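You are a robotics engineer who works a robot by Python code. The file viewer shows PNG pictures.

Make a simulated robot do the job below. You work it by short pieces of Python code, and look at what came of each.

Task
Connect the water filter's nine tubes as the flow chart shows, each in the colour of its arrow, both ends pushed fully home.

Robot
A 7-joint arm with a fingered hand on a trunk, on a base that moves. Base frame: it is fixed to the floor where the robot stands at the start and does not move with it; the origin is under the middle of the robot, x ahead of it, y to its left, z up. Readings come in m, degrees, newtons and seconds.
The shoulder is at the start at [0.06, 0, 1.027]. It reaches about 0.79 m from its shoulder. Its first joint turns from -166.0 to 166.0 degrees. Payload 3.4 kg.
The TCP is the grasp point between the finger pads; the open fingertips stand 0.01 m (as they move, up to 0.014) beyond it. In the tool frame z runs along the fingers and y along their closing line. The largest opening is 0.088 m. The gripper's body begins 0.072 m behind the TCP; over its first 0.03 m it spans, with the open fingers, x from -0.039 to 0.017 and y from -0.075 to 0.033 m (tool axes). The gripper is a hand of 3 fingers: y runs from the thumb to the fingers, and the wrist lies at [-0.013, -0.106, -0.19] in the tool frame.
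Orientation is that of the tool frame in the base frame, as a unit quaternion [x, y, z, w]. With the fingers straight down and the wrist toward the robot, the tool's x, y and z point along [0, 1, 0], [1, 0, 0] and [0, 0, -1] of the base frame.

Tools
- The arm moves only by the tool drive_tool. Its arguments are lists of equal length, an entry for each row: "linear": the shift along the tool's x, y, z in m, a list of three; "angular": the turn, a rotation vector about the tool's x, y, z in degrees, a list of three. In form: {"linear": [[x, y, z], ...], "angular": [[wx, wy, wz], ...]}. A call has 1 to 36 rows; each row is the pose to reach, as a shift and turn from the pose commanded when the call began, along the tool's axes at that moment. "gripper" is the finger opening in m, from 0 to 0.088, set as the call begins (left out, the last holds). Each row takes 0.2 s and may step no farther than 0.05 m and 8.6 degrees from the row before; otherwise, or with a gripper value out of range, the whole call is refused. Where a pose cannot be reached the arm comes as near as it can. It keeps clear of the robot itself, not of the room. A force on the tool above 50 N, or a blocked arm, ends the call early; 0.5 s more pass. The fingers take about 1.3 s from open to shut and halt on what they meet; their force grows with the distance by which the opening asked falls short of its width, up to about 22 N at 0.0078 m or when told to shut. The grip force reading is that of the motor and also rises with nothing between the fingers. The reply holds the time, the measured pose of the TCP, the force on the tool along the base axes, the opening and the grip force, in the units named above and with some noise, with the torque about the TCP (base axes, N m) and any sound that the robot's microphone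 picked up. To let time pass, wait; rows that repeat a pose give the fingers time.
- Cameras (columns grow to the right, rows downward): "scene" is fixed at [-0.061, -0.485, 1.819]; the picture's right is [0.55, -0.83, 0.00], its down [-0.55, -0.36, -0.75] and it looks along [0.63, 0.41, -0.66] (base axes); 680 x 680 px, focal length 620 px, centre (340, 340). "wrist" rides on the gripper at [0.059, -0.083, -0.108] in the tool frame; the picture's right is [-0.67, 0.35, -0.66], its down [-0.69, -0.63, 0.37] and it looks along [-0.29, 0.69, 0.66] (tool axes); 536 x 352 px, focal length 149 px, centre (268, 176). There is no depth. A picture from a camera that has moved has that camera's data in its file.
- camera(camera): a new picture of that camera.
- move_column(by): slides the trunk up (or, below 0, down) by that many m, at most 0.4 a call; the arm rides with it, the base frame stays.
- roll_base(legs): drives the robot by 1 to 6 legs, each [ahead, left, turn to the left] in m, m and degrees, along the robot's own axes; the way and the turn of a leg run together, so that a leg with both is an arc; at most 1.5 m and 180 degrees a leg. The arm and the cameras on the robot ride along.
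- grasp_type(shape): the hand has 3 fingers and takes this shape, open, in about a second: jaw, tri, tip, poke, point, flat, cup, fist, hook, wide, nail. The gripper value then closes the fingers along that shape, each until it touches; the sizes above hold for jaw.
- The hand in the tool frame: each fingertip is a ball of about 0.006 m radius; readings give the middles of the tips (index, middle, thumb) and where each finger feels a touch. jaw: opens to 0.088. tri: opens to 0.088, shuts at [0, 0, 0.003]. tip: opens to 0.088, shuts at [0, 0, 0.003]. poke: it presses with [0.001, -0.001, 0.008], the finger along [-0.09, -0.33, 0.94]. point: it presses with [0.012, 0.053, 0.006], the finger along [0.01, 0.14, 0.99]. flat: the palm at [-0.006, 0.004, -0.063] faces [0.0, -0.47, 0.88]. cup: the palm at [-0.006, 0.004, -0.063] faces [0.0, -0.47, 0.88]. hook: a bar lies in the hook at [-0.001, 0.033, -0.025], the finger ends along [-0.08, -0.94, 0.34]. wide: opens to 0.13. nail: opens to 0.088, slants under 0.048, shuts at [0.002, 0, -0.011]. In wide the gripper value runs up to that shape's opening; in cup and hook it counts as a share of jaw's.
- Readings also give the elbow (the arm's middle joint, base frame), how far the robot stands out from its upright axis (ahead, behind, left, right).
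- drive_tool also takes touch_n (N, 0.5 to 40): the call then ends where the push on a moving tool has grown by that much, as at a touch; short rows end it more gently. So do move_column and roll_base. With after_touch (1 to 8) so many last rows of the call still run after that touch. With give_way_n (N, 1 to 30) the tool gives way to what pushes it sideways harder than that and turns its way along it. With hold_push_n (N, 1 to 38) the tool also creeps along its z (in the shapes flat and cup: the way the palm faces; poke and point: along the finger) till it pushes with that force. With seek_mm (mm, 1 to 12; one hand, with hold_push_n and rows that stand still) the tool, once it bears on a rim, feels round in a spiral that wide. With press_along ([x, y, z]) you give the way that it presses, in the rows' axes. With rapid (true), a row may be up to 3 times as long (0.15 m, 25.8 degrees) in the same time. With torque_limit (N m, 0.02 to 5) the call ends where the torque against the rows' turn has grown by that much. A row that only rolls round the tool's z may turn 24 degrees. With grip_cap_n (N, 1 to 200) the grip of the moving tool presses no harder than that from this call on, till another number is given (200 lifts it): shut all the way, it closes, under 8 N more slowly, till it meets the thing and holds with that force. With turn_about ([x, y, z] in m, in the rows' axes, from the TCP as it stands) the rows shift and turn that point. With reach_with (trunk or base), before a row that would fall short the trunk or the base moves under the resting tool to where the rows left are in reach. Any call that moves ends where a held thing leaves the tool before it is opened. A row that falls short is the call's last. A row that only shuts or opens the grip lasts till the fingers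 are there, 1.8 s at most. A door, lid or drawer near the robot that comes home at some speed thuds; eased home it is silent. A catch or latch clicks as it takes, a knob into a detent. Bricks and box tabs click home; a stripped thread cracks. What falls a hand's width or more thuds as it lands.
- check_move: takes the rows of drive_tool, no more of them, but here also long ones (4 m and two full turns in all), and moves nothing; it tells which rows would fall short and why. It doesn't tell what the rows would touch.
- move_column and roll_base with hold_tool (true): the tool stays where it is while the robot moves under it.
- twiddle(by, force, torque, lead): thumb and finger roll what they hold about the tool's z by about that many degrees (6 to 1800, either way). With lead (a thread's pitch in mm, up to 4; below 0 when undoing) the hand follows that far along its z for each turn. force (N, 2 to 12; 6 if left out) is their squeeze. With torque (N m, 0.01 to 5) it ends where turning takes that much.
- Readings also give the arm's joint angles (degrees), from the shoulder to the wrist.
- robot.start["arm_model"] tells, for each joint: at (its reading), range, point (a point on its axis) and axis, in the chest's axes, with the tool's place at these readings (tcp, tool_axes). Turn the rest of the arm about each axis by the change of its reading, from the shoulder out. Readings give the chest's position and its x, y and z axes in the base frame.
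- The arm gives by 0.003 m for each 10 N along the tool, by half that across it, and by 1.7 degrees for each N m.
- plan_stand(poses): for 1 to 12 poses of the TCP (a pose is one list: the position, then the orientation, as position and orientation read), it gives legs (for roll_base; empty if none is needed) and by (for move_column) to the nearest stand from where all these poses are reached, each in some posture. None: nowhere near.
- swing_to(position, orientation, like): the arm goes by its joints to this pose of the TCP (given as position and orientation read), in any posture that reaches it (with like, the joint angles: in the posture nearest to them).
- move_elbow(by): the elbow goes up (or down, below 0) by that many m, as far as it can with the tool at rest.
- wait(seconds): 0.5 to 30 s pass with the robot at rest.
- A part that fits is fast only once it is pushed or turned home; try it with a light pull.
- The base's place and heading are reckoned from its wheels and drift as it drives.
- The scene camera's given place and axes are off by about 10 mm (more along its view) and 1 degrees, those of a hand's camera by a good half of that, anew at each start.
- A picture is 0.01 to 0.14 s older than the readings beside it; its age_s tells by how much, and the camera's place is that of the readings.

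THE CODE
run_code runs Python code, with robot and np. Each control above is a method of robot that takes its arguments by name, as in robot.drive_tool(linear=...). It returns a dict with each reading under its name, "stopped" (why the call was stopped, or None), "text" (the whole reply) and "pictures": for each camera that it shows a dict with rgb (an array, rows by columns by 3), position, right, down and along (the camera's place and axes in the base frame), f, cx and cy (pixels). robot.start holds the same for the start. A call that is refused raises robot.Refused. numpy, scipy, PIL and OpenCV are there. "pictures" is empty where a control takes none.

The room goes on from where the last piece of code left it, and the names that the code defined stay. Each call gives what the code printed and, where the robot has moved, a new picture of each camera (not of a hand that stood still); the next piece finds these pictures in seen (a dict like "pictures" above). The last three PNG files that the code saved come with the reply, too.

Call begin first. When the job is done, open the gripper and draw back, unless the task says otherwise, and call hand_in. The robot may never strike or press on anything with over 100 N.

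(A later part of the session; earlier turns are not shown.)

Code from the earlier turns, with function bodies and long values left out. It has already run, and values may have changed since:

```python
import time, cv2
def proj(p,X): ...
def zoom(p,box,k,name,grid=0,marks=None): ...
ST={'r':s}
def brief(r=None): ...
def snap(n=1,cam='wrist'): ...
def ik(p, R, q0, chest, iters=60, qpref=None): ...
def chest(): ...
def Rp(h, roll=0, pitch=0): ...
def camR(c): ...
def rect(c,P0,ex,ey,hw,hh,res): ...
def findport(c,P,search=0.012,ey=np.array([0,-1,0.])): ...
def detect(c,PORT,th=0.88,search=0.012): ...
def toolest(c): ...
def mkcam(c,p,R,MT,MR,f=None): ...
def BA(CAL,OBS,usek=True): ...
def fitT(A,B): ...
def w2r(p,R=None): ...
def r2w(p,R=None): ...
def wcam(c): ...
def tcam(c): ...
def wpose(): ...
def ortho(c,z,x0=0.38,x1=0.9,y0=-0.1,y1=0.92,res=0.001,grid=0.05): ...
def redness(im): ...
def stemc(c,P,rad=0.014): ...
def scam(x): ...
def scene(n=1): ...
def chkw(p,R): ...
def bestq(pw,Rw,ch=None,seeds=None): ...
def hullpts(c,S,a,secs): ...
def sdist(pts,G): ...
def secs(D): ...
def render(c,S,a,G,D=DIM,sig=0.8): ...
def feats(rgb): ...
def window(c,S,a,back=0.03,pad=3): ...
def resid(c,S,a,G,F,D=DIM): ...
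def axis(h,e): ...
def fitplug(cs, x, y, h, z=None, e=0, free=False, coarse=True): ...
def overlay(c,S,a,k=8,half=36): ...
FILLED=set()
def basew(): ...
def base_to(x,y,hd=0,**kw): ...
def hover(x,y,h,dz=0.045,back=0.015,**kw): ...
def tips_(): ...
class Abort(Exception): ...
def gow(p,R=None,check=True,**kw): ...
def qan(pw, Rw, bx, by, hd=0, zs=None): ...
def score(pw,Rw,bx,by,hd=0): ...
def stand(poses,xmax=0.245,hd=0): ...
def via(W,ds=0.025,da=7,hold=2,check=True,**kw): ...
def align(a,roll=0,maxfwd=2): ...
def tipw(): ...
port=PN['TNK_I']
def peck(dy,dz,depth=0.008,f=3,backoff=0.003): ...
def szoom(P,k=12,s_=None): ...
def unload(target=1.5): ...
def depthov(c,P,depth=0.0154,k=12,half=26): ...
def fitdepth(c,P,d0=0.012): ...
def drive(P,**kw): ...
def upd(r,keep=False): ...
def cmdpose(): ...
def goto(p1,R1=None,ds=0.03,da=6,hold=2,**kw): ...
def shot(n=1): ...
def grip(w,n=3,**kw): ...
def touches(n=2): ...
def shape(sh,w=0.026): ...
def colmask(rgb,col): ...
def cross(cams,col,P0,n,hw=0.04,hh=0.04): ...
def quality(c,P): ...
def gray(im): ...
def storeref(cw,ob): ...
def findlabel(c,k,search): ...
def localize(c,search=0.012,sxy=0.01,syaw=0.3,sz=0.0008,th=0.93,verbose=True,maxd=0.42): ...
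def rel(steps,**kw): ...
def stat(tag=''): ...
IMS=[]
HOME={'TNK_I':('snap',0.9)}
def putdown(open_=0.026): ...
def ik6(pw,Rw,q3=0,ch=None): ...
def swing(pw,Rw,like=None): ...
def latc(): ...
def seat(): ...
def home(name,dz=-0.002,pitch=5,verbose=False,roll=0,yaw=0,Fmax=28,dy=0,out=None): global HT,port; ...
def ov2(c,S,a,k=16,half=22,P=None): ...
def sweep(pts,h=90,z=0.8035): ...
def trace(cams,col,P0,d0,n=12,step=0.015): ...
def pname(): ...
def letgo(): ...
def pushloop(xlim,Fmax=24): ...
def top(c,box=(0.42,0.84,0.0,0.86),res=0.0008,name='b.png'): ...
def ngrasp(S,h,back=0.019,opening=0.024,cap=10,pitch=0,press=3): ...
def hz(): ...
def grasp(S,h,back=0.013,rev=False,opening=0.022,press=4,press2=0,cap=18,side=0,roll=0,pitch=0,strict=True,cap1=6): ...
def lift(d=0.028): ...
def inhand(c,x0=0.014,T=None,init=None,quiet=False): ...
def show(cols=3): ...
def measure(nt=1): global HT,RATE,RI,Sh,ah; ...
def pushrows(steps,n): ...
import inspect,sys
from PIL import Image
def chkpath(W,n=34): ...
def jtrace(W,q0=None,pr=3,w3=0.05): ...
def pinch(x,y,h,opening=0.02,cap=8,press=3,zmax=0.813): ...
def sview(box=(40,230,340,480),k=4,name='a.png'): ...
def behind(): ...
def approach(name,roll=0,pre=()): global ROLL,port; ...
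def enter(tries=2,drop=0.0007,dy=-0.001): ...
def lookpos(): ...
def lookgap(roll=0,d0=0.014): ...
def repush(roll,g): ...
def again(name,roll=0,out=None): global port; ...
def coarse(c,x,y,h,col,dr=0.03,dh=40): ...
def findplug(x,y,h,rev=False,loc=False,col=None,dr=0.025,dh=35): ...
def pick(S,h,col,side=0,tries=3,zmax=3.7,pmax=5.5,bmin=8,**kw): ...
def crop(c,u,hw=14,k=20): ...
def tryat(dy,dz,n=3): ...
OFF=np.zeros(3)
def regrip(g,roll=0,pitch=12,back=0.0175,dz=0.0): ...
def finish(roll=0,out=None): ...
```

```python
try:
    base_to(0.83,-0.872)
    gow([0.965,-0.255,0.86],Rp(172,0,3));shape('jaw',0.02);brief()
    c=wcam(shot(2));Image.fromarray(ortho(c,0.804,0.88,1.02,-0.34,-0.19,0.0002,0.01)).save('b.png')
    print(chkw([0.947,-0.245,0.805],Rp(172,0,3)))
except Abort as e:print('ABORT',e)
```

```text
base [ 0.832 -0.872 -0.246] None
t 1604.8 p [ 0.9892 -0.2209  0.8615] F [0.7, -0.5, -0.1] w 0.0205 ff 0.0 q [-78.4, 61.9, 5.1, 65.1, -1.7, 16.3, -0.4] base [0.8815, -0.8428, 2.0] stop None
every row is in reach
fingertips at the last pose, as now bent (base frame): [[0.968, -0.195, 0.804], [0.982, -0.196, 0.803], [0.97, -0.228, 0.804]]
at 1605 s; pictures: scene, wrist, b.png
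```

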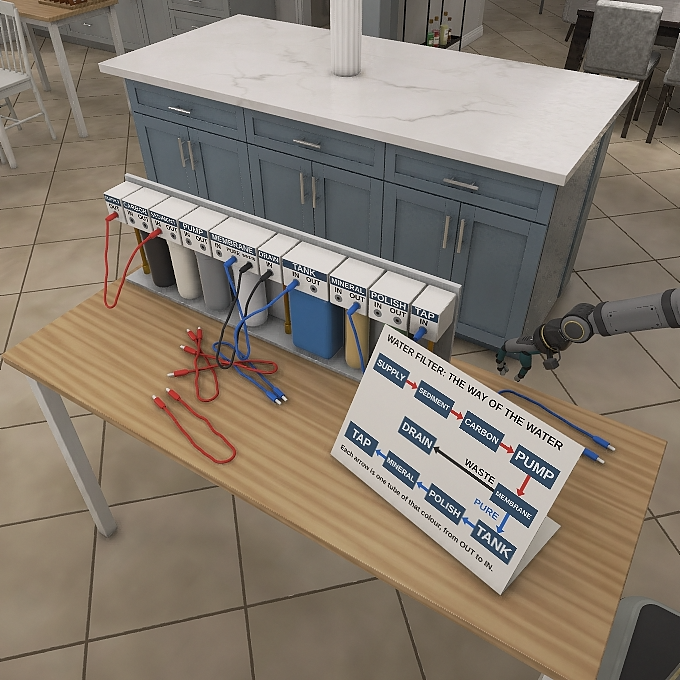

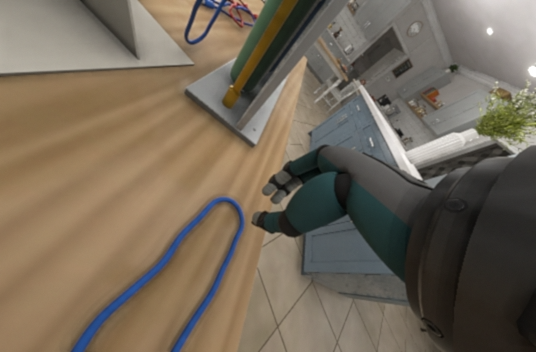

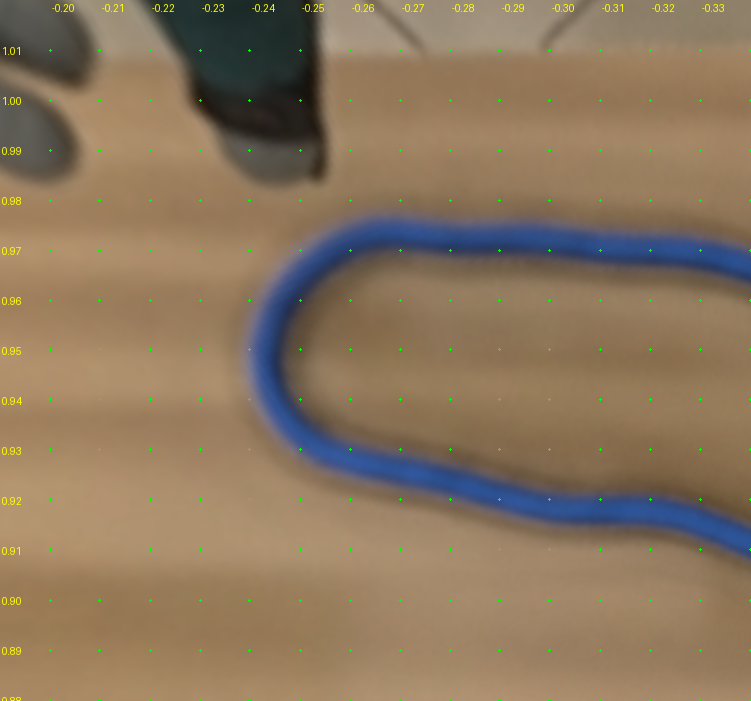

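```python
try:
    pinch(0.948,-0.243,175);lift(0.03);IMS.append(hz())
    via([([0.93,-0.29,0.93],Rp(175,0,3),0.015),([0.90,-0.39,1.03],Rp(175,0,3),0.02),([0.87,-0.48,1.11],Rp(170,5,3),0.02)],hold=3);IMS.append(hz())
except Abort as e:print('ABORT',e)
brief();print(ST['r'].get('touch'));show()
```

```text
z 0.8103
shut 0.0 8.4 None
t 1619.6 p [ 0.904  -0.4489  1.1107] F [0.6, 0.4, 0.0] w 0.0 ff 7.9 q [-83.9, -8.3, 8.6, 117.6, -4.5, 39.0, 16.2] base [0.8815, -0.8428, 2.0] stop None
None
at 1620 s; pictures: scene, wrist, a.png
```

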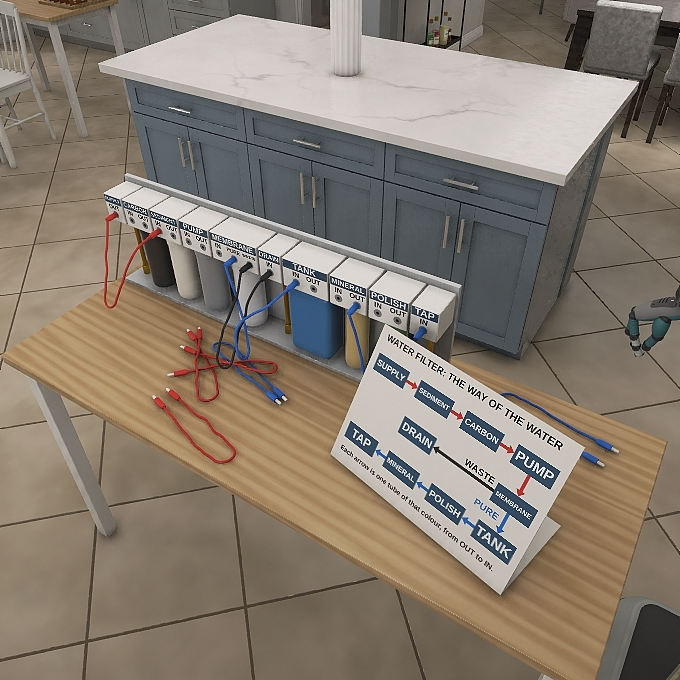

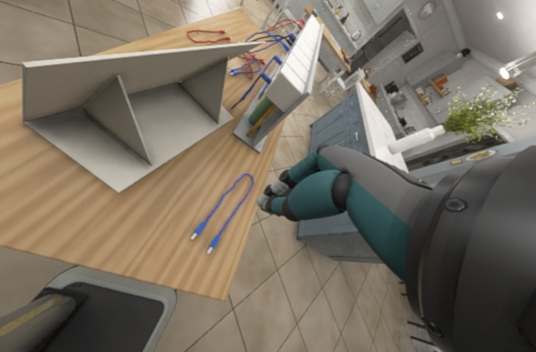

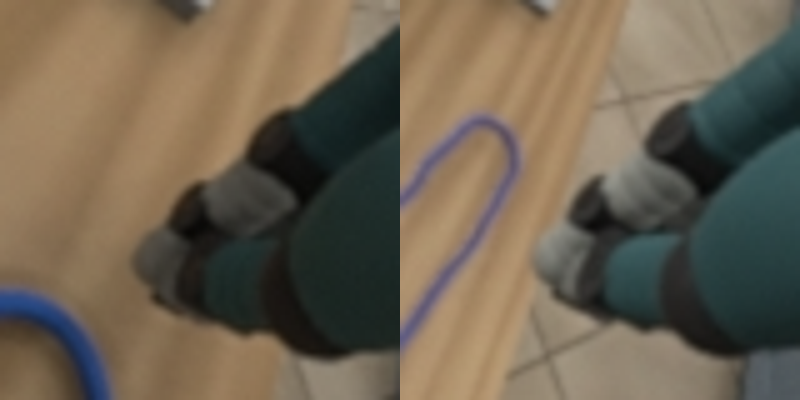

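```python
def held(col):
    c=snap();M=colmask(c['rgb'],col);ct=tcam(c);v=[]
    for x in (0.012,0.016,0.02):
        u=proj(ct,[x,0,0.005]).astype(int);v.append(M[u[1]-7:u[1]+8,u[0]-7:u[0]+8].max())
    IMS.append(np.array(zoom(c,(230,150,310,230),5,None)));print('held',np.round(v,2));return min(v)>0.5
def tubeat(c,col,x,y,h,hw=0.02,z=0.804):
    a=axis(h,0);n=np.array([-a[1],a[0],0]);M=colmask(rect(c,[x,y,z],n,a,hw,0.004,0.0004),col).mean(0)
    M=cv2.GaussianBlur(M[None],(0,0),4)[0];k=M.argmax();return (np.array([x,y,z])+n*(k*0.0004-hw))[:2],M[k]
try:
    via([([0.93,-0.32,0.97],Rp(172,0,3)),([0.965,-0.265,0.86],Rp(172,0,3))],gripper=0.02)
    c=wcam(shot(2));Image.fromarray(ortho(c,0.804,0.88,1.02,-0.36,-0.21,0.0002,0.01)).save('b.png')
    P,q=tubeat(c,'b',0.947,-0.255,175);print(P,q)
    pinch(P[0],P[1],175,opening=0.018,press=8);lift(0.03);held('b')
except Abort as e:print('ABORT',e)
brief();show()
```

```text
[ 0.9476 -0.2486] 0.5756417
z 0.8090
shut 0.0 8.2 None
held [0. 0. 0.]
t 1635.4 p [ 0.9719 -0.2125  0.8378] F [-0.4, 0.2, 0.4] w 0.0 ff 8.3 q [-76.8, 67.2, 10.9, 60.5, -11.2, 16.0, 3.2] base [0.8815, -0.8428, 2.0] stop None
at 1636 s; pictures: scene, wrist, b.png, a.png
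```

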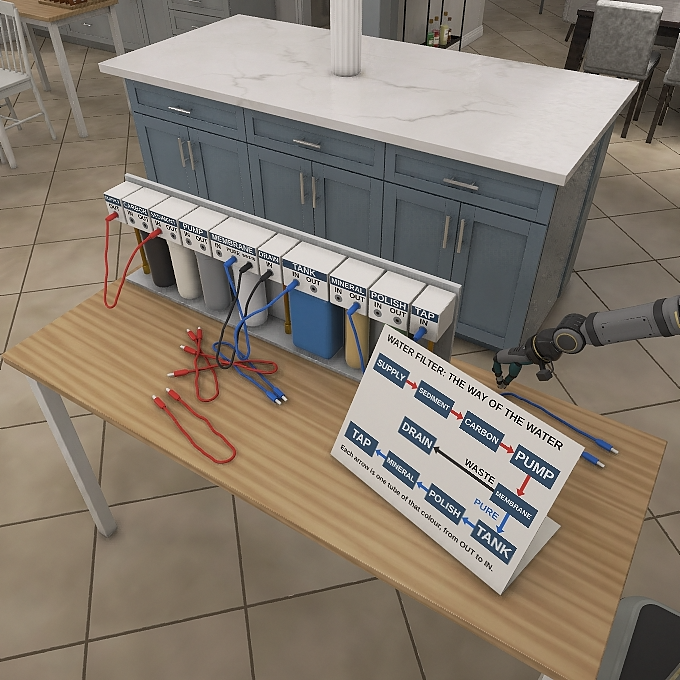

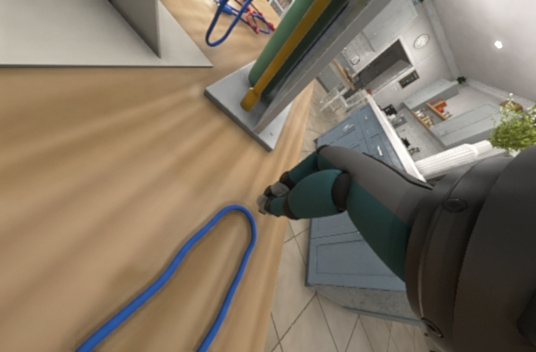

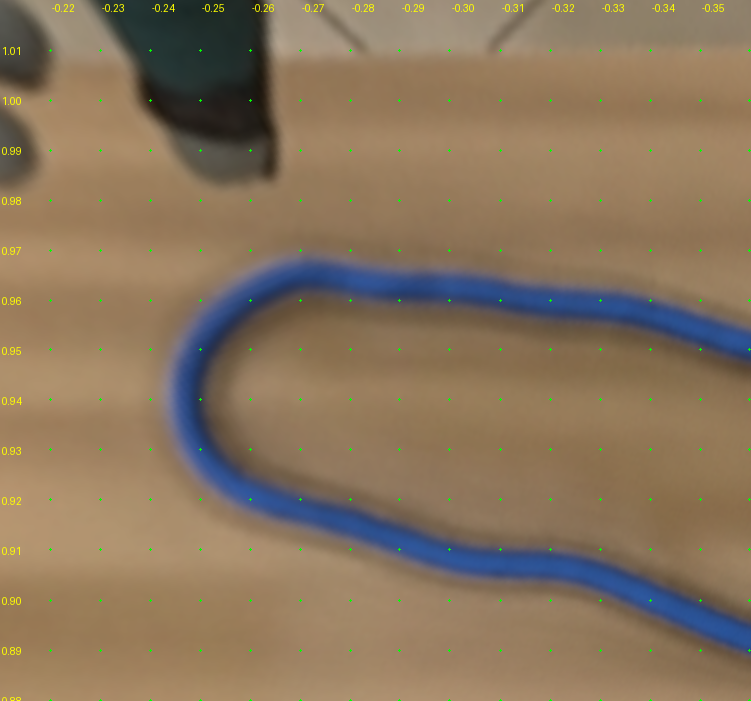

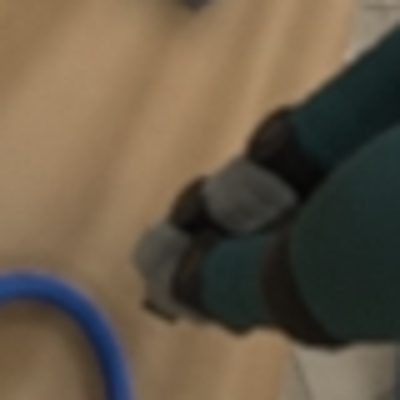

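```python
def pinch(x,y,h,opening=0.018,cap=9,press=5,zmax=0.813,roll=0,pitch=3):
    R=Rp(h,roll,pitch)
    if ST['r']['shape']!='jaw':shape('jaw',opening)
    via([([x,y,0.845],R),([x,y,0.822],R,0.01)],gripper=opening,hold=3)
    gow([x,y,0.802],R,ds=0.002,touch_n=2.5,hold=0,check=False);z=wpose()[0][2];print('z %.4f'%z,np.array(ST['r']['fingertips'])[:,2])
    if z>zmax:
        gow([x,y,0.85],R);raise Abort('landed on something')
    Z=[[0,0,0]]
    r=upd(robot.drive_tool(linear=Z*4,angular=Z*4,hold_push_n=press));print('pressed',wpose()[0][2].round(4),np.array(r['fingertips'])[:,2],r.get('touch'))
    r=upd(robot.drive_tool(linear=Z*4,angular=Z*4,gripper=0.0,grip_cap_n=cap,hold_push_n=press))
    r=grip(0.0,1,grip_cap_n=cap);print('shut',r['width'],r['finger_force'],np.array(r['fingertips'])[:,2],r.get('touch'));IMS.append(hz())
try:
    via([([0.93,-0.33,0.90],Rp(200,0,3)),([0.91,-0.33,0.87],Rp(250,0,3))],gripper=0.02);brief()
    c=wcam(shot(2));Image.fromarray(ortho(c,0.804,0.84,1.0,-0.52,-0.28,0.0003,0.01)).save('b.png')
except Abort as e:print('ABORT',e)
```

```text
t 1640.8 p [ 0.9384 -0.2992  0.8717] F [0.4, 0.4, 0.5] w 0.0178 ff 0.0 q [-52.4, 80.0, 57.7, 53.2, -22.0, 60.9, -77.6] base [0.8815, -0.8428, 2.0] stop None
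at 1641 s; pictures: scene, wrist, b.png
```

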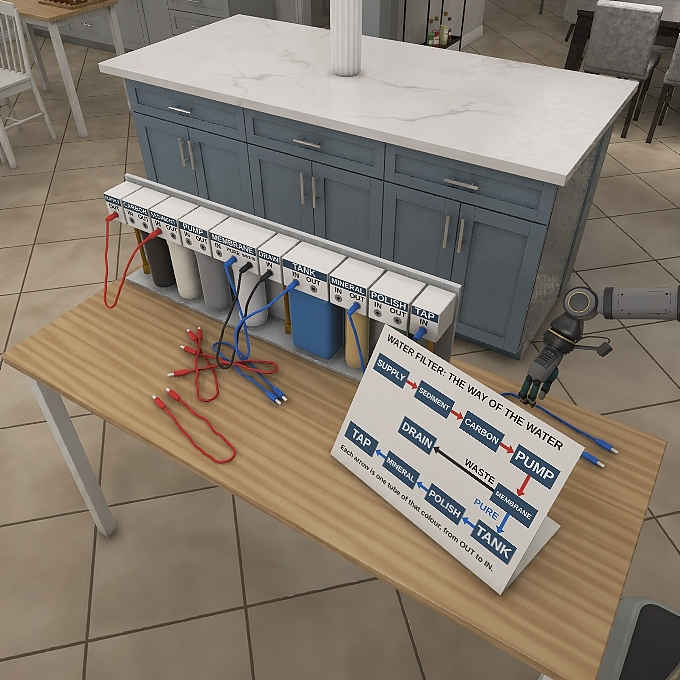

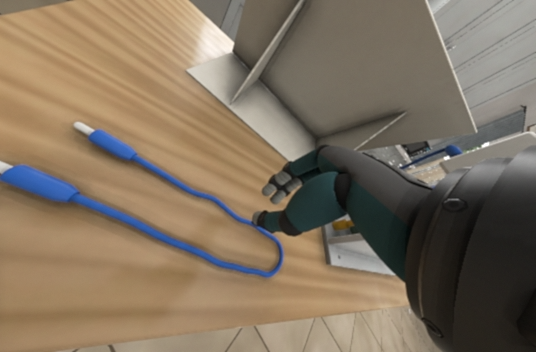

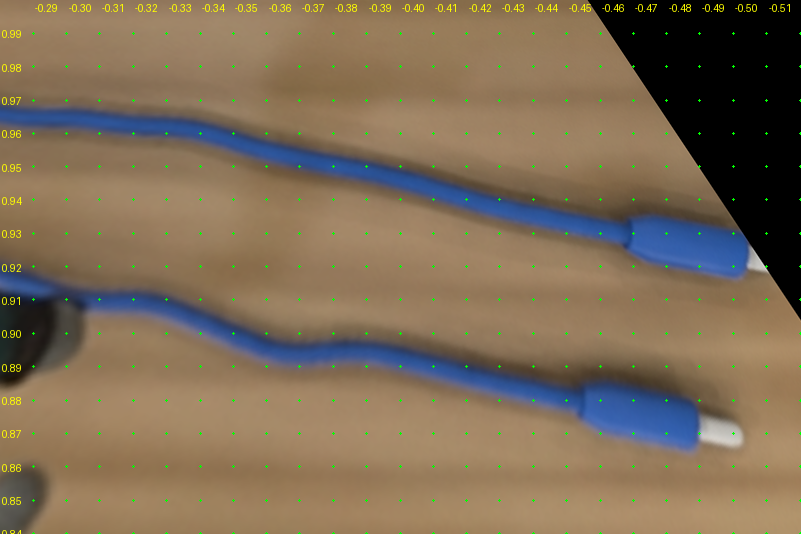

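```python
try:
    pinch(0.9025,-0.344,246);lift(0.03);held('b')
except Abort as e:print('ABORT',e)
brief();show()
```

```text
z 0.8101 [0.0042 0.0027 0.0033]
pressed 0.8087 [0.003  0.0033 0.0022] [[0.0023, 0.0164, 0.01], [-0.0146, 0.0124, 0.0089], None]
shut 0.0 8.6 [0.0024 0.0057 0.0033] None
held [0.79 0.79 0.78]
t 1650.5 p [ 0.9314 -0.3127  0.8395] F [0.3, 0.3, -0.7] w 0.0 ff 8.9 q [-49.6, 80.2, 55.5, 61.8, -22.1, 51.7, -75.1] base [0.8815, -0.8428, 2.0] stop None
at 1651 s; pictures: scene, wrist, a.png
```

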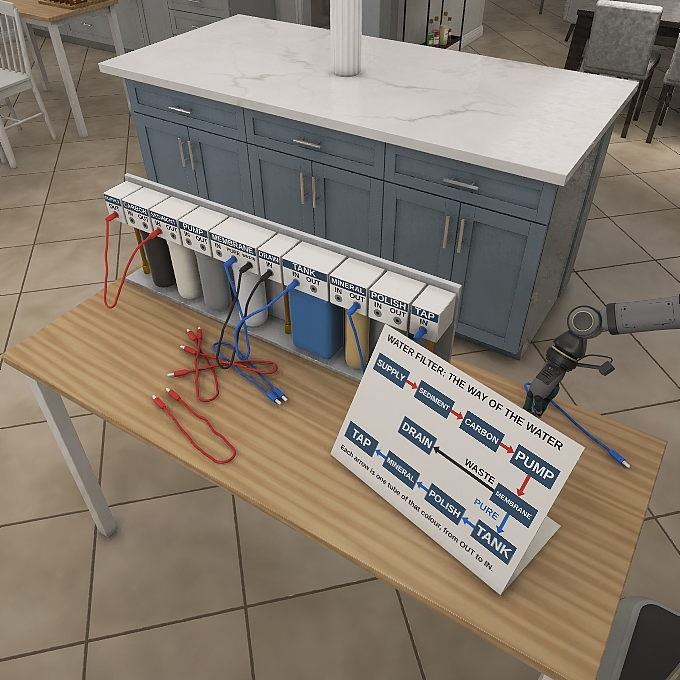

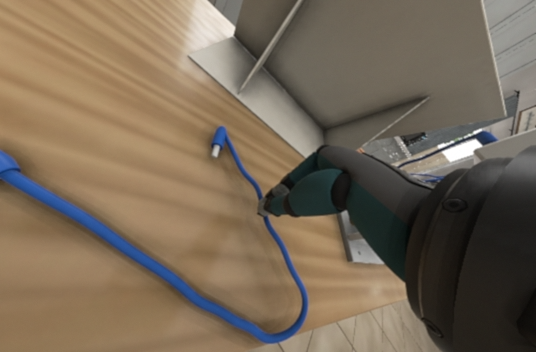

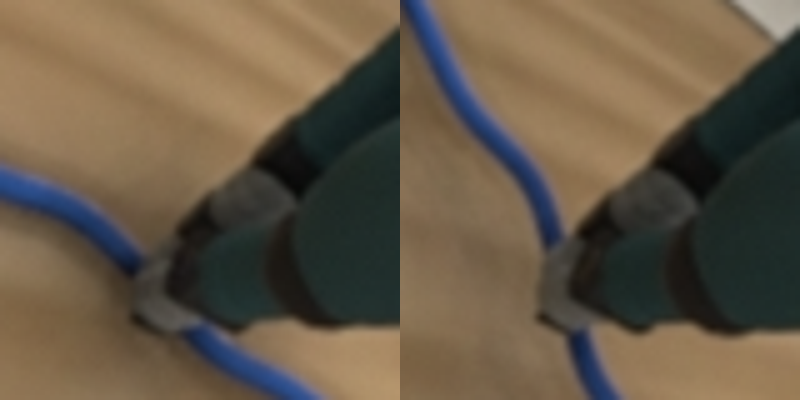

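```python
try:
    via([([0.89,-0.37,0.95],Rp(235,0,3),0.015),([0.87,-0.42,1.07],Rp(200,5,3),0.02),([0.86,-0.45,1.15],Rp(170,5,3),0.02)],hold=3);held('b')
    upd(robot.wait(seconds=4),True);held('b')
except Abort as e:print('ABORT',e)
brief();show()
```

```text
held [0. 0. 0.]
held [0. 0. 0.]
t 1660.8 p [ 0.8933 -0.4177  1.1526] F [0.0, -0.3, -0.5] w 0.0 ff 8.7 q [-31.3, -6.7, 59.1, 104.8, 2.9, 46.4, 11.5] base [0.8815, -0.8428, 2.0] stop None
at 1661 s; pictures: scene, wrist, a.png
```

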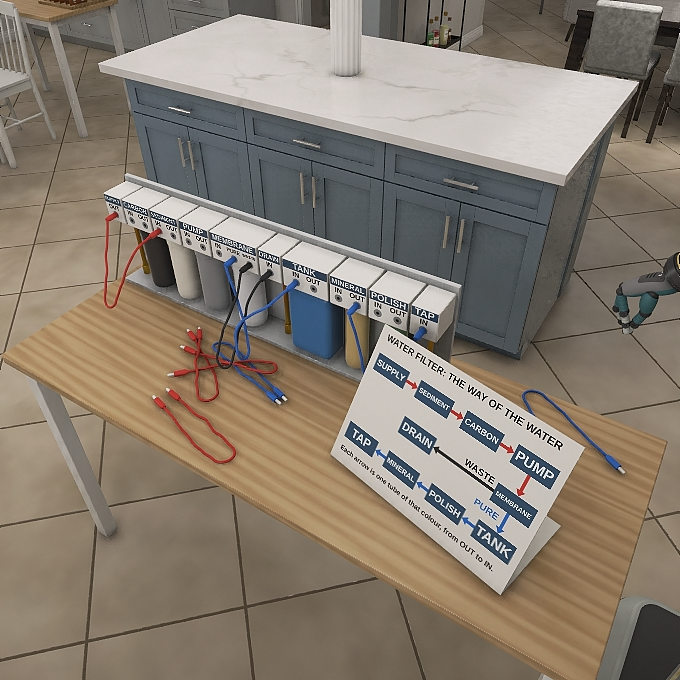

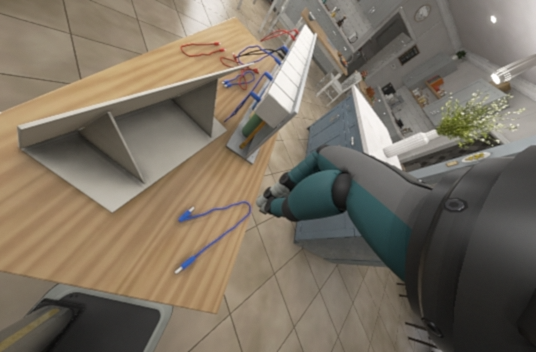

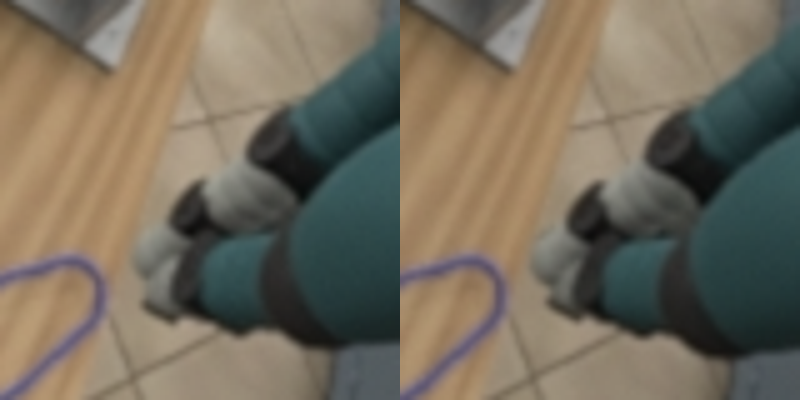

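```python
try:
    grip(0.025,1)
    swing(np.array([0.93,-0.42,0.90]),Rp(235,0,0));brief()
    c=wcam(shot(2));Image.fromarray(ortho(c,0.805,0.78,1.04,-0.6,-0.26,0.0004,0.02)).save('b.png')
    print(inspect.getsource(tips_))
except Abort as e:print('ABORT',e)
```

```text
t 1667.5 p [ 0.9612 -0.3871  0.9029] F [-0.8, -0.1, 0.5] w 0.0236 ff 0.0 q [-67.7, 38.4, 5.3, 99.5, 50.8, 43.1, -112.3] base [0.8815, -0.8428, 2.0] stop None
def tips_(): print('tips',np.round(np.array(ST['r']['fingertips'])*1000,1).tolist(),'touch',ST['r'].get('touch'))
at 1668 s; pictures: scene, wrist, b.png
```

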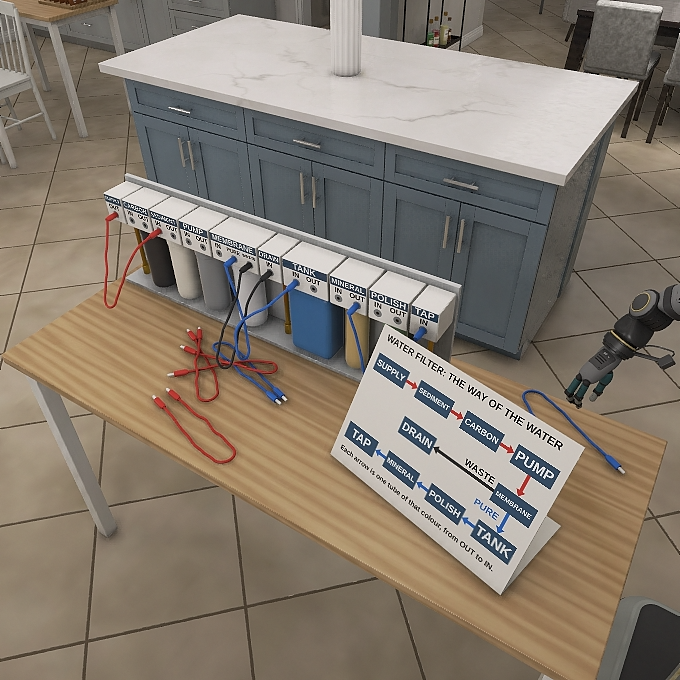

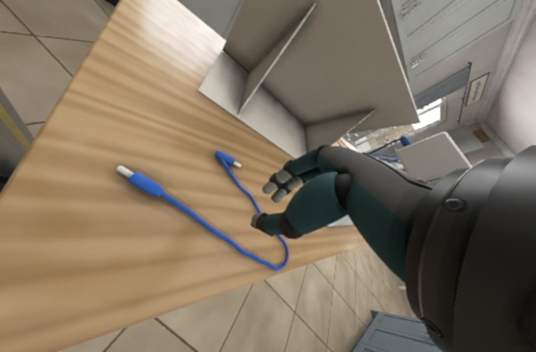

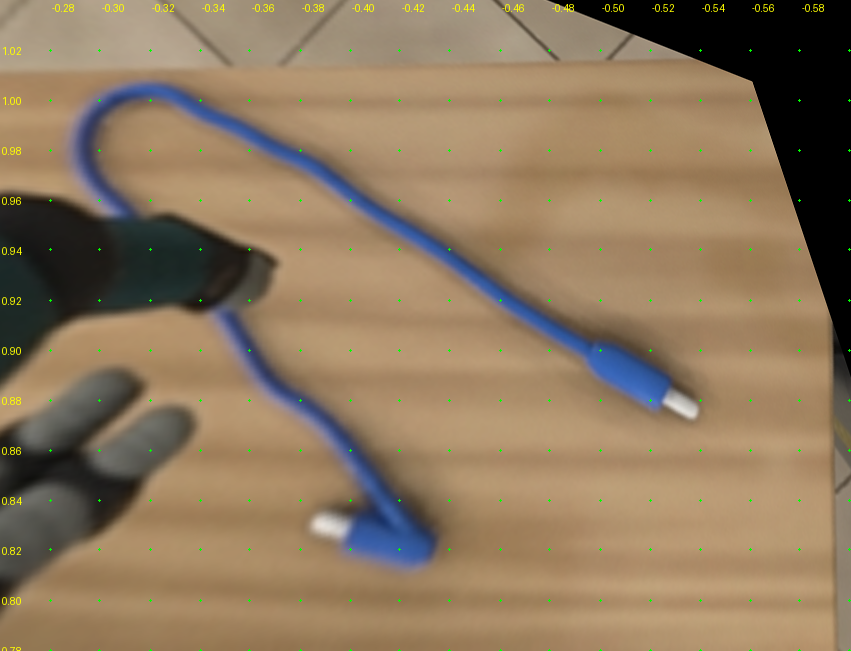

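```python
cs=[c]
try:
    for p,R in (([0.89,-0.37,0.87],Rp(215,0,0)),([0.88,-0.40,0.87],Rp(150,0,0))):
        gow(p,R);cs.append(wcam(shot(2)))
    for x,y,hh in ((0.845,-0.408,215),(0.865,-0.392,220),(0.885,-0.372,225),(0.91,-0.355,210),(0.91,-0.48,238),(0.925,-0.455,235),(0.95,-0.42,235)):
        P,q=cross(cs,'b',[x,y,0.808],axis(hh,0),0.012,0.012);print(P.round(4),round(q,2))
except Abort as e:print('ABORT',e)
brief()
```

```text
[ 0.8467 -0.4105  0.8065] 0.76
[ 0.8663 -0.3935  0.804 ] 0.61
[ 0.8832 -0.3702  0.803 ] 0.57
[ 0.9085 -0.3524  0.804 ] 0.51
[ 0.91  -0.48   0.807] 0.85
[ 0.9254 -0.4553  0.8045] 0.77
[ 0.9496 -0.4197  0.8015] 0.48
t 1672.9 p [ 0.911  -0.3702  0.8728] F [0.3, -0.8, -1.2] w 0.0236 ff 0.1 q [-59.5, 47.2, 44.7, 111.7, 75.8, -45.6, -65.6] base [0.8815, -0.8428, 2.0] stop None
at 1673 s; pictures: scene, wrist
```

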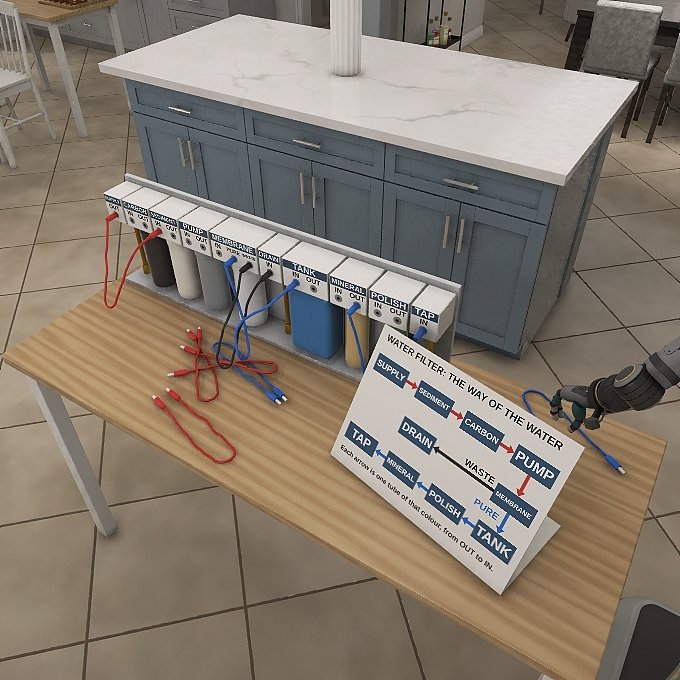

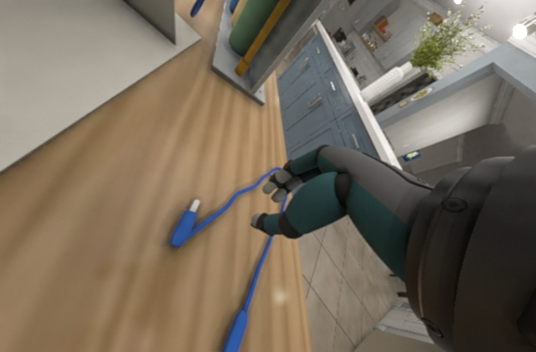

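```python
try:
    gow([0.91,-0.43,0.92],Rp(190,10,0))
    swing(np.array([0.925,-0.455,0.88]),Rp(238,0,0));brief()
    c=wcam(shot(2));P,q=tubeat(c,'b',0.9125,-0.476,238,z=0.8065);print(P,q)
    ngrasp([P[0],P[1],0.8],238,back=0,opening=0.018,cap=10)
    rel([[0,0,0.008*k] for k in (1,2,3,4,5,5)]);held('b');tips_()
except Abort as e:print('ABORT',e)
brief();show()
```

```text
t 1676.9 p [ 0.9574 -0.422   0.8816] F [-0.5, -0.1, 0.3] w 0.0237 ff 0.0 q [-67.6, 36.8, 4.1, 107.4, 55.7, 41.7, -122.4] base [0.8815, -0.8428, 2.0] stop None
[ 0.9125 -0.476 ] 0.6827342
z 0.7950020698258273
tips [[2.0, 14.9, -10.4], [-6.8, -3.1, -38.9], [1.0, -16.5, -11.3]] touch [[0.005, 0.0122, -0.0042], None, None]
shut 0.001 9.8 0.7937020698258274
tips [[2.8, 4.6, -9.7], [-7.9, -1.9, -49.0], [3.2, -10.0, -11.1]] touch [[0.0061, 0.0031, -0.0046], None, None]
held [0.97 0.99 1.  ]
tips [[2.8, 4.6, -9.7], [-7.9, -1.9, -49.0], [3.2, -10.0, -11.1]] touch None
t 1689.1 p [ 0.9466 -0.4435  0.8371] F [0.5, 0.1, 0.2] w 0.0008 ff 10.2 q [-64.0, 42.2, 8.3, 111.6, 62.3, 35.3, -133.8] base [0.8815, -0.8428, 2.0] stop None
at 1689 s; pictures: scene, wrist, a.png
```

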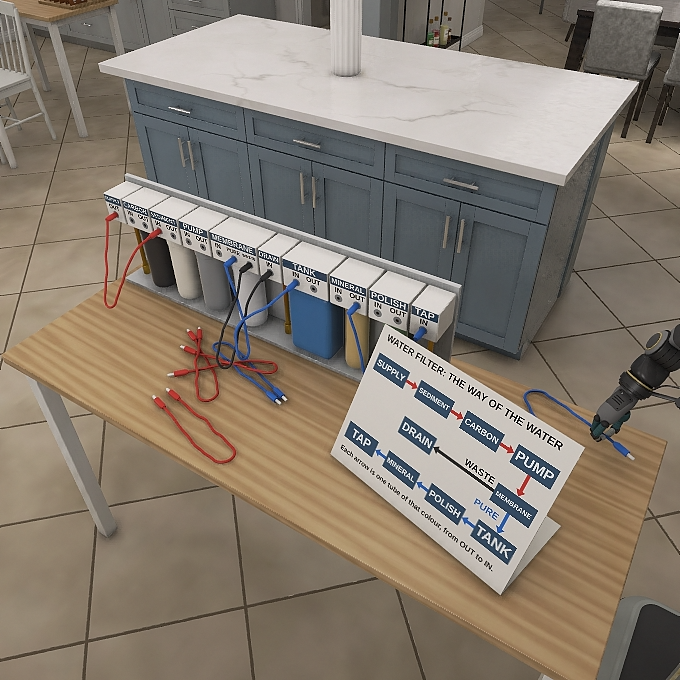

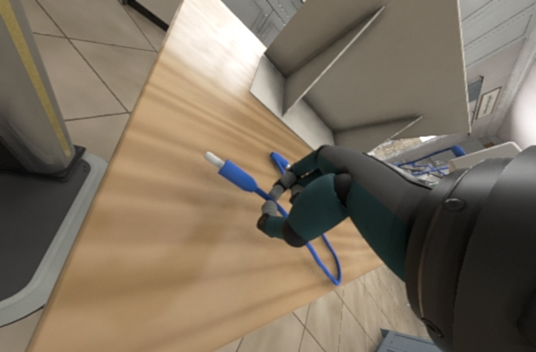

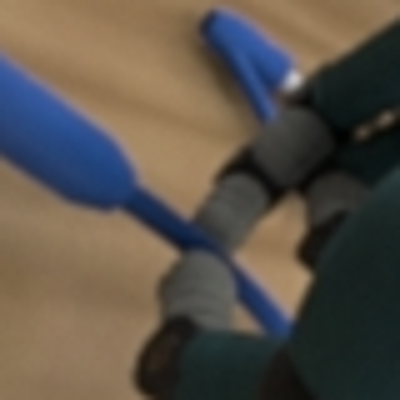

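```python
def taildepth():
    ct=tcam(snap(2));T=np.array(ST['r']['fingertips']);y=(T[0,1]+T[2,1])/2;out=[]
    for x in (0.012,0.016,-0.008,-0.012):
        zs=np.arange(-0.022,0.002,0.0002);U=proj(ct,np.c_[np.full_like(zs,x),np.full_like(zs,y),zs])-0.5
        m=cv2.remap(colmask(ct['rgb'],'b').astype(np.float32),U[:,:1].astype(np.float32),U[:,1:].astype(np.float32),cv2.INTER_LINEAR).ravel();out.append((m*zs).sum()/(m.sum()+1e-6)*1000)
    print(ST['r']['time'],np.round(out,1),'tips z',T[[0,2],2]*1000,ST['r']['width']);IMS.append(np.array(zoom(ct,(230,150,310,230),5,None)))
try:
    taildepth()
    via([([0.86,-0.49,0.87],Rp(230,0,0),0.012)]);taildepth()
    upd(robot.wait(seconds=10),True);taildepth()
except Abort as e:print('ABORT',e)
brief();show()
```

```text
1689.1 [-10.8  -9.9 -12.3 -11.7] tips z [ -9.7 -11.1] 0.0008
1690.8 [-11.  -10.  -12.2 -11.2] tips z [ -9.7 -11.1] 0.0008
1701.2 [-11.  -10.  -12.2 -11.2] tips z [ -9.7 -11.1] 0.0008
t 1701.2 p [ 0.8945 -0.4596  0.8692] F [-0.4, -0.3, -0.3] w 0.0008 ff 10.0 q [-65.6, 31.7, 15.3, 123.2, 73.2, 25.7, -130.5] base [0.8815, -0.8428, 2.0] stop None
at 1701 s; pictures: scene, wrist, a.png
```

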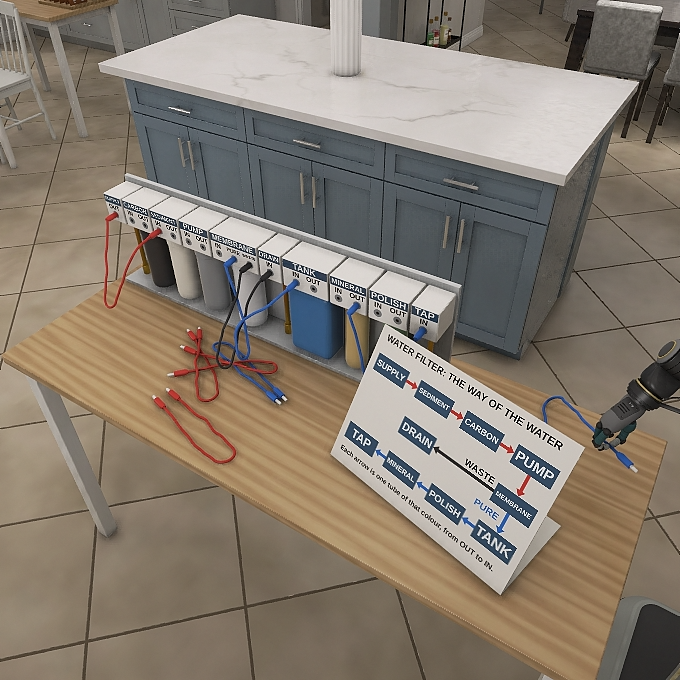

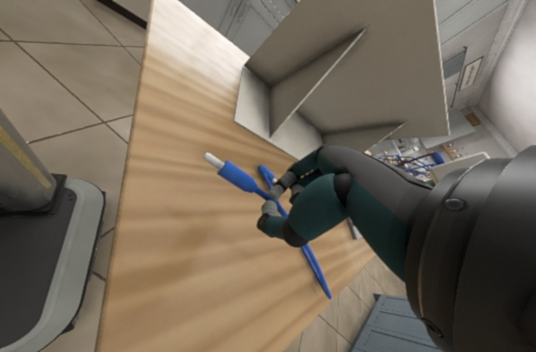

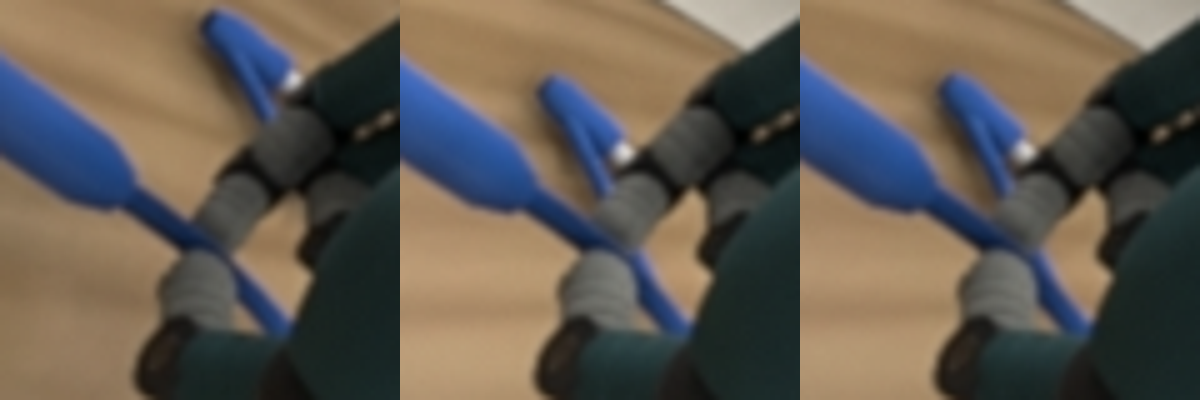

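```python
try:
    via([([0.85,-0.48,1.0],Rp(215,5,10),0.02),([0.83,-0.49,1.15],Rp(190,5,20),0.02),([0.82,-0.52,1.25],Rp(180,0,25),0.02)],hold=4);taildepth()
except Abort as e:print('ABORT',e)
brief();show()
```

```text
1706.9 [-11.5 -10.6 -12.4 -11.8] tips z [ -9.7 -10.8] 0.0007
t 1706.9 p [ 0.8577 -0.4894  1.2501] F [0.9, -0.5, -0.8] w 0.0007 ff 10.4 q [-79.3, -20.8, 4.2, 109.0, 30.5, 57.9, -6.6] base [0.8815, -0.8428, 2.0] stop None
at 1707 s; pictures: scene, wrist, a.png
```

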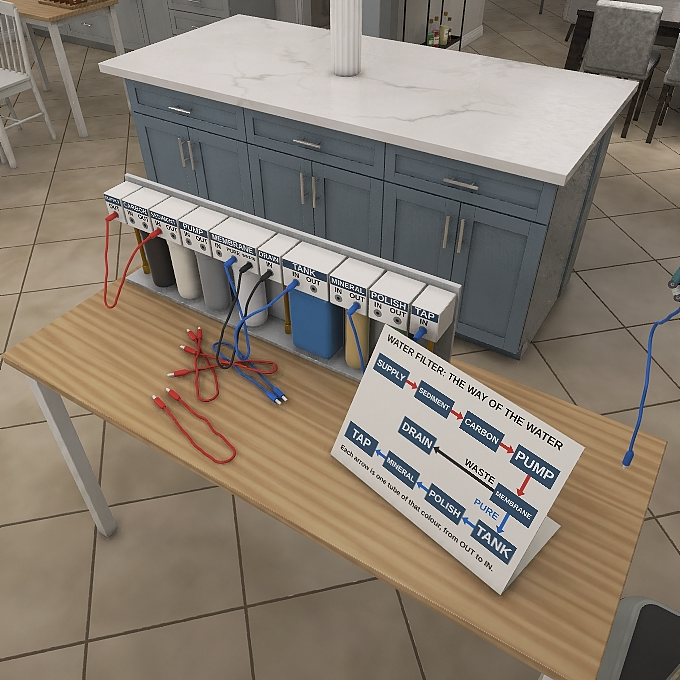

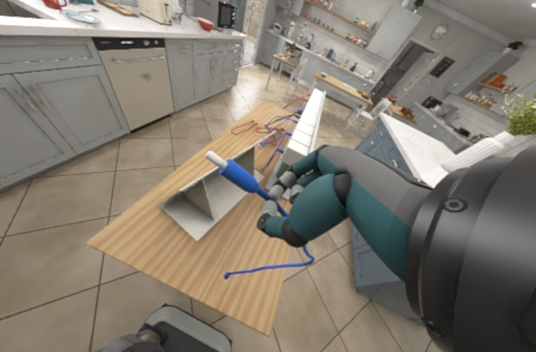

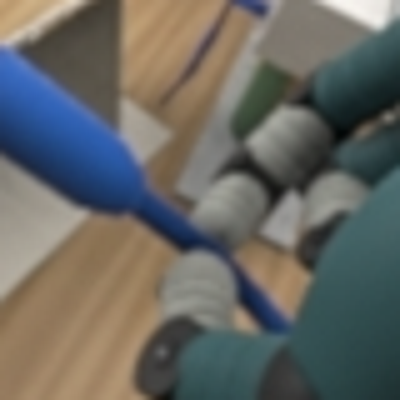

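```python
try:
    base_to(0.49,-0.885);print(wpose()[0])
    via([([0.485,-0.53,1.25],Rp(130,10,20))]);brief()
    r=base_to(0.12,-0.885,hold_tool=True);brief()
    if r['stopped']:raise Abort('s')
    r=base_to(0.10,-0.58,hold_tool=True);taildepth()
except Abort as e:print('ABORT',e)
brief();print(wpose()[0]);show()
```

```text
base [ 0.493 -0.885  0.354] None
[ 0.4777 -0.5299  1.2471]
t 1733.3 p [ 0.5229 -0.5148  1.2533] F [-0.7, -0.4, -0.8] w 0.0005 ff 9.7 q [-78.6, -20.5, 19.2, 102.8, -7.5, 66.5, 64.8] base [0.5432, -0.8685, 2.6] stop None
base [ 0.113 -0.889  1.254] None
t 1741.6 p [ 0.5089 -0.5131  1.2536] F [0.2, 0.6, 0.0] w 0.0005 ff 10.3 q [-60.3, 13.2, -27.7, 70.1, 27.5, 72.5, -2.6] base [0.163, -0.8873, 3.5] stop None
base [ 0.102 -0.582  1.554] None
1748.2 [-10.6  -9.3 -12.3 -11.9] tips z [ -9.7 -10.8] 0.0005
t 1748.2 p [ 0.5116 -0.5168  1.2546] F [1.0, 0.5, -0.7] w 0.0005 ff 9.8 q [-40.3, -7.3, -47.2, 89.4, 27.4, 89.4, -40.5] base [0.1401, -0.5813, 3.8] stop None
[ 0.4754 -0.5321  1.2533]
at 1748 s; pictures: scene, wrist, a.png
```

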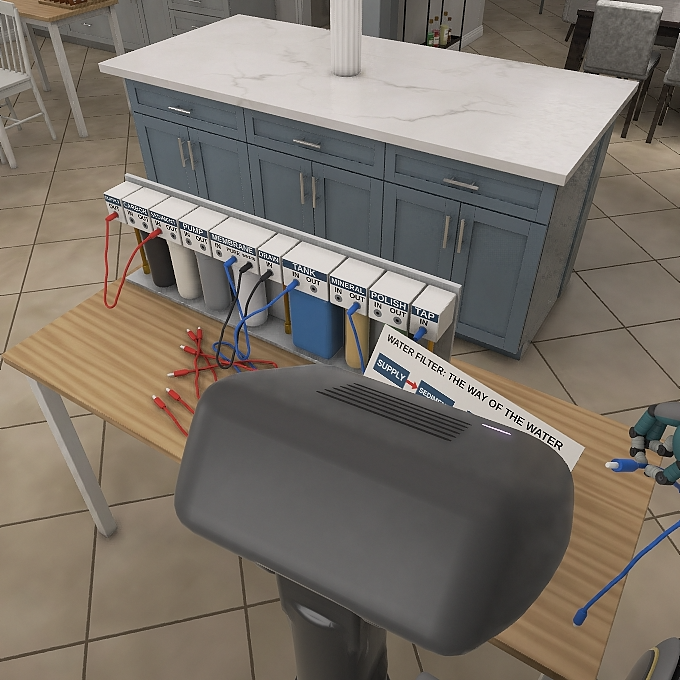

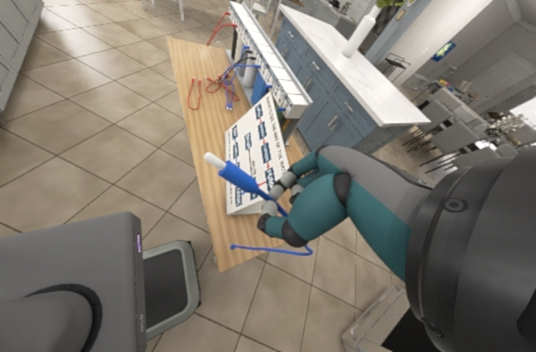

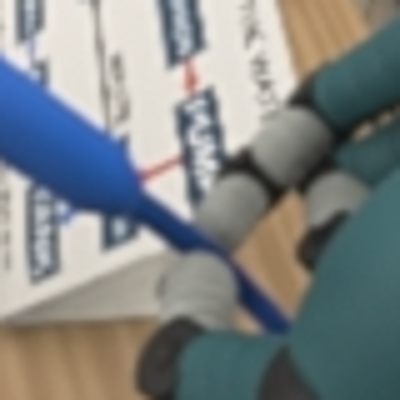

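```python
try:
    base_to(0.13,0.05);print(wpose()[0])
    via([([0.56,0.14,1.25],Rp(70,15,15)),([0.60,0.19,1.25],Rp(20,10,15))],hold=3);brief()
    c=shot(2);localize(c,search=0.022,sxy=0.03,syaw=1.0)
    taildepth()
except Abort as e:print('ABORT',e)
brief();print(wpose()[0]);show();sview((120,180,420,480),3,'b.png')
```

```text
base [0.13  0.045 0.654] None
[0.5065 0.0954 1.2541]
t 1762.0 p [0.6069 0.2097 1.2519] F [-0.1, -0.2, 0.0] w 0.0005 ff 10.3 q [-35.8, 7.0, -7.5, 75.5, -28.0, 87.3, 101.5] base [0.1441, 0.0458, 2.9] stop None
localize: too few 0
1762.6 [-11.   -9.6 -12.4 -11.4] tips z [ -9.7 -10.8] 0.0005
t 1762.6 p [0.6073 0.2099 1.2516] F [0.0, 0.4, 0.0] w 0.0005 ff 9.6 q [-35.8, 7.1, -7.5, 75.5, -28.0, 87.3, 101.5] base [0.1441, 0.0458, 2.9] stop None
[0.5995 0.1902 1.2503]
at 1763 s; pictures: scene, wrist, a.png, b.png
```

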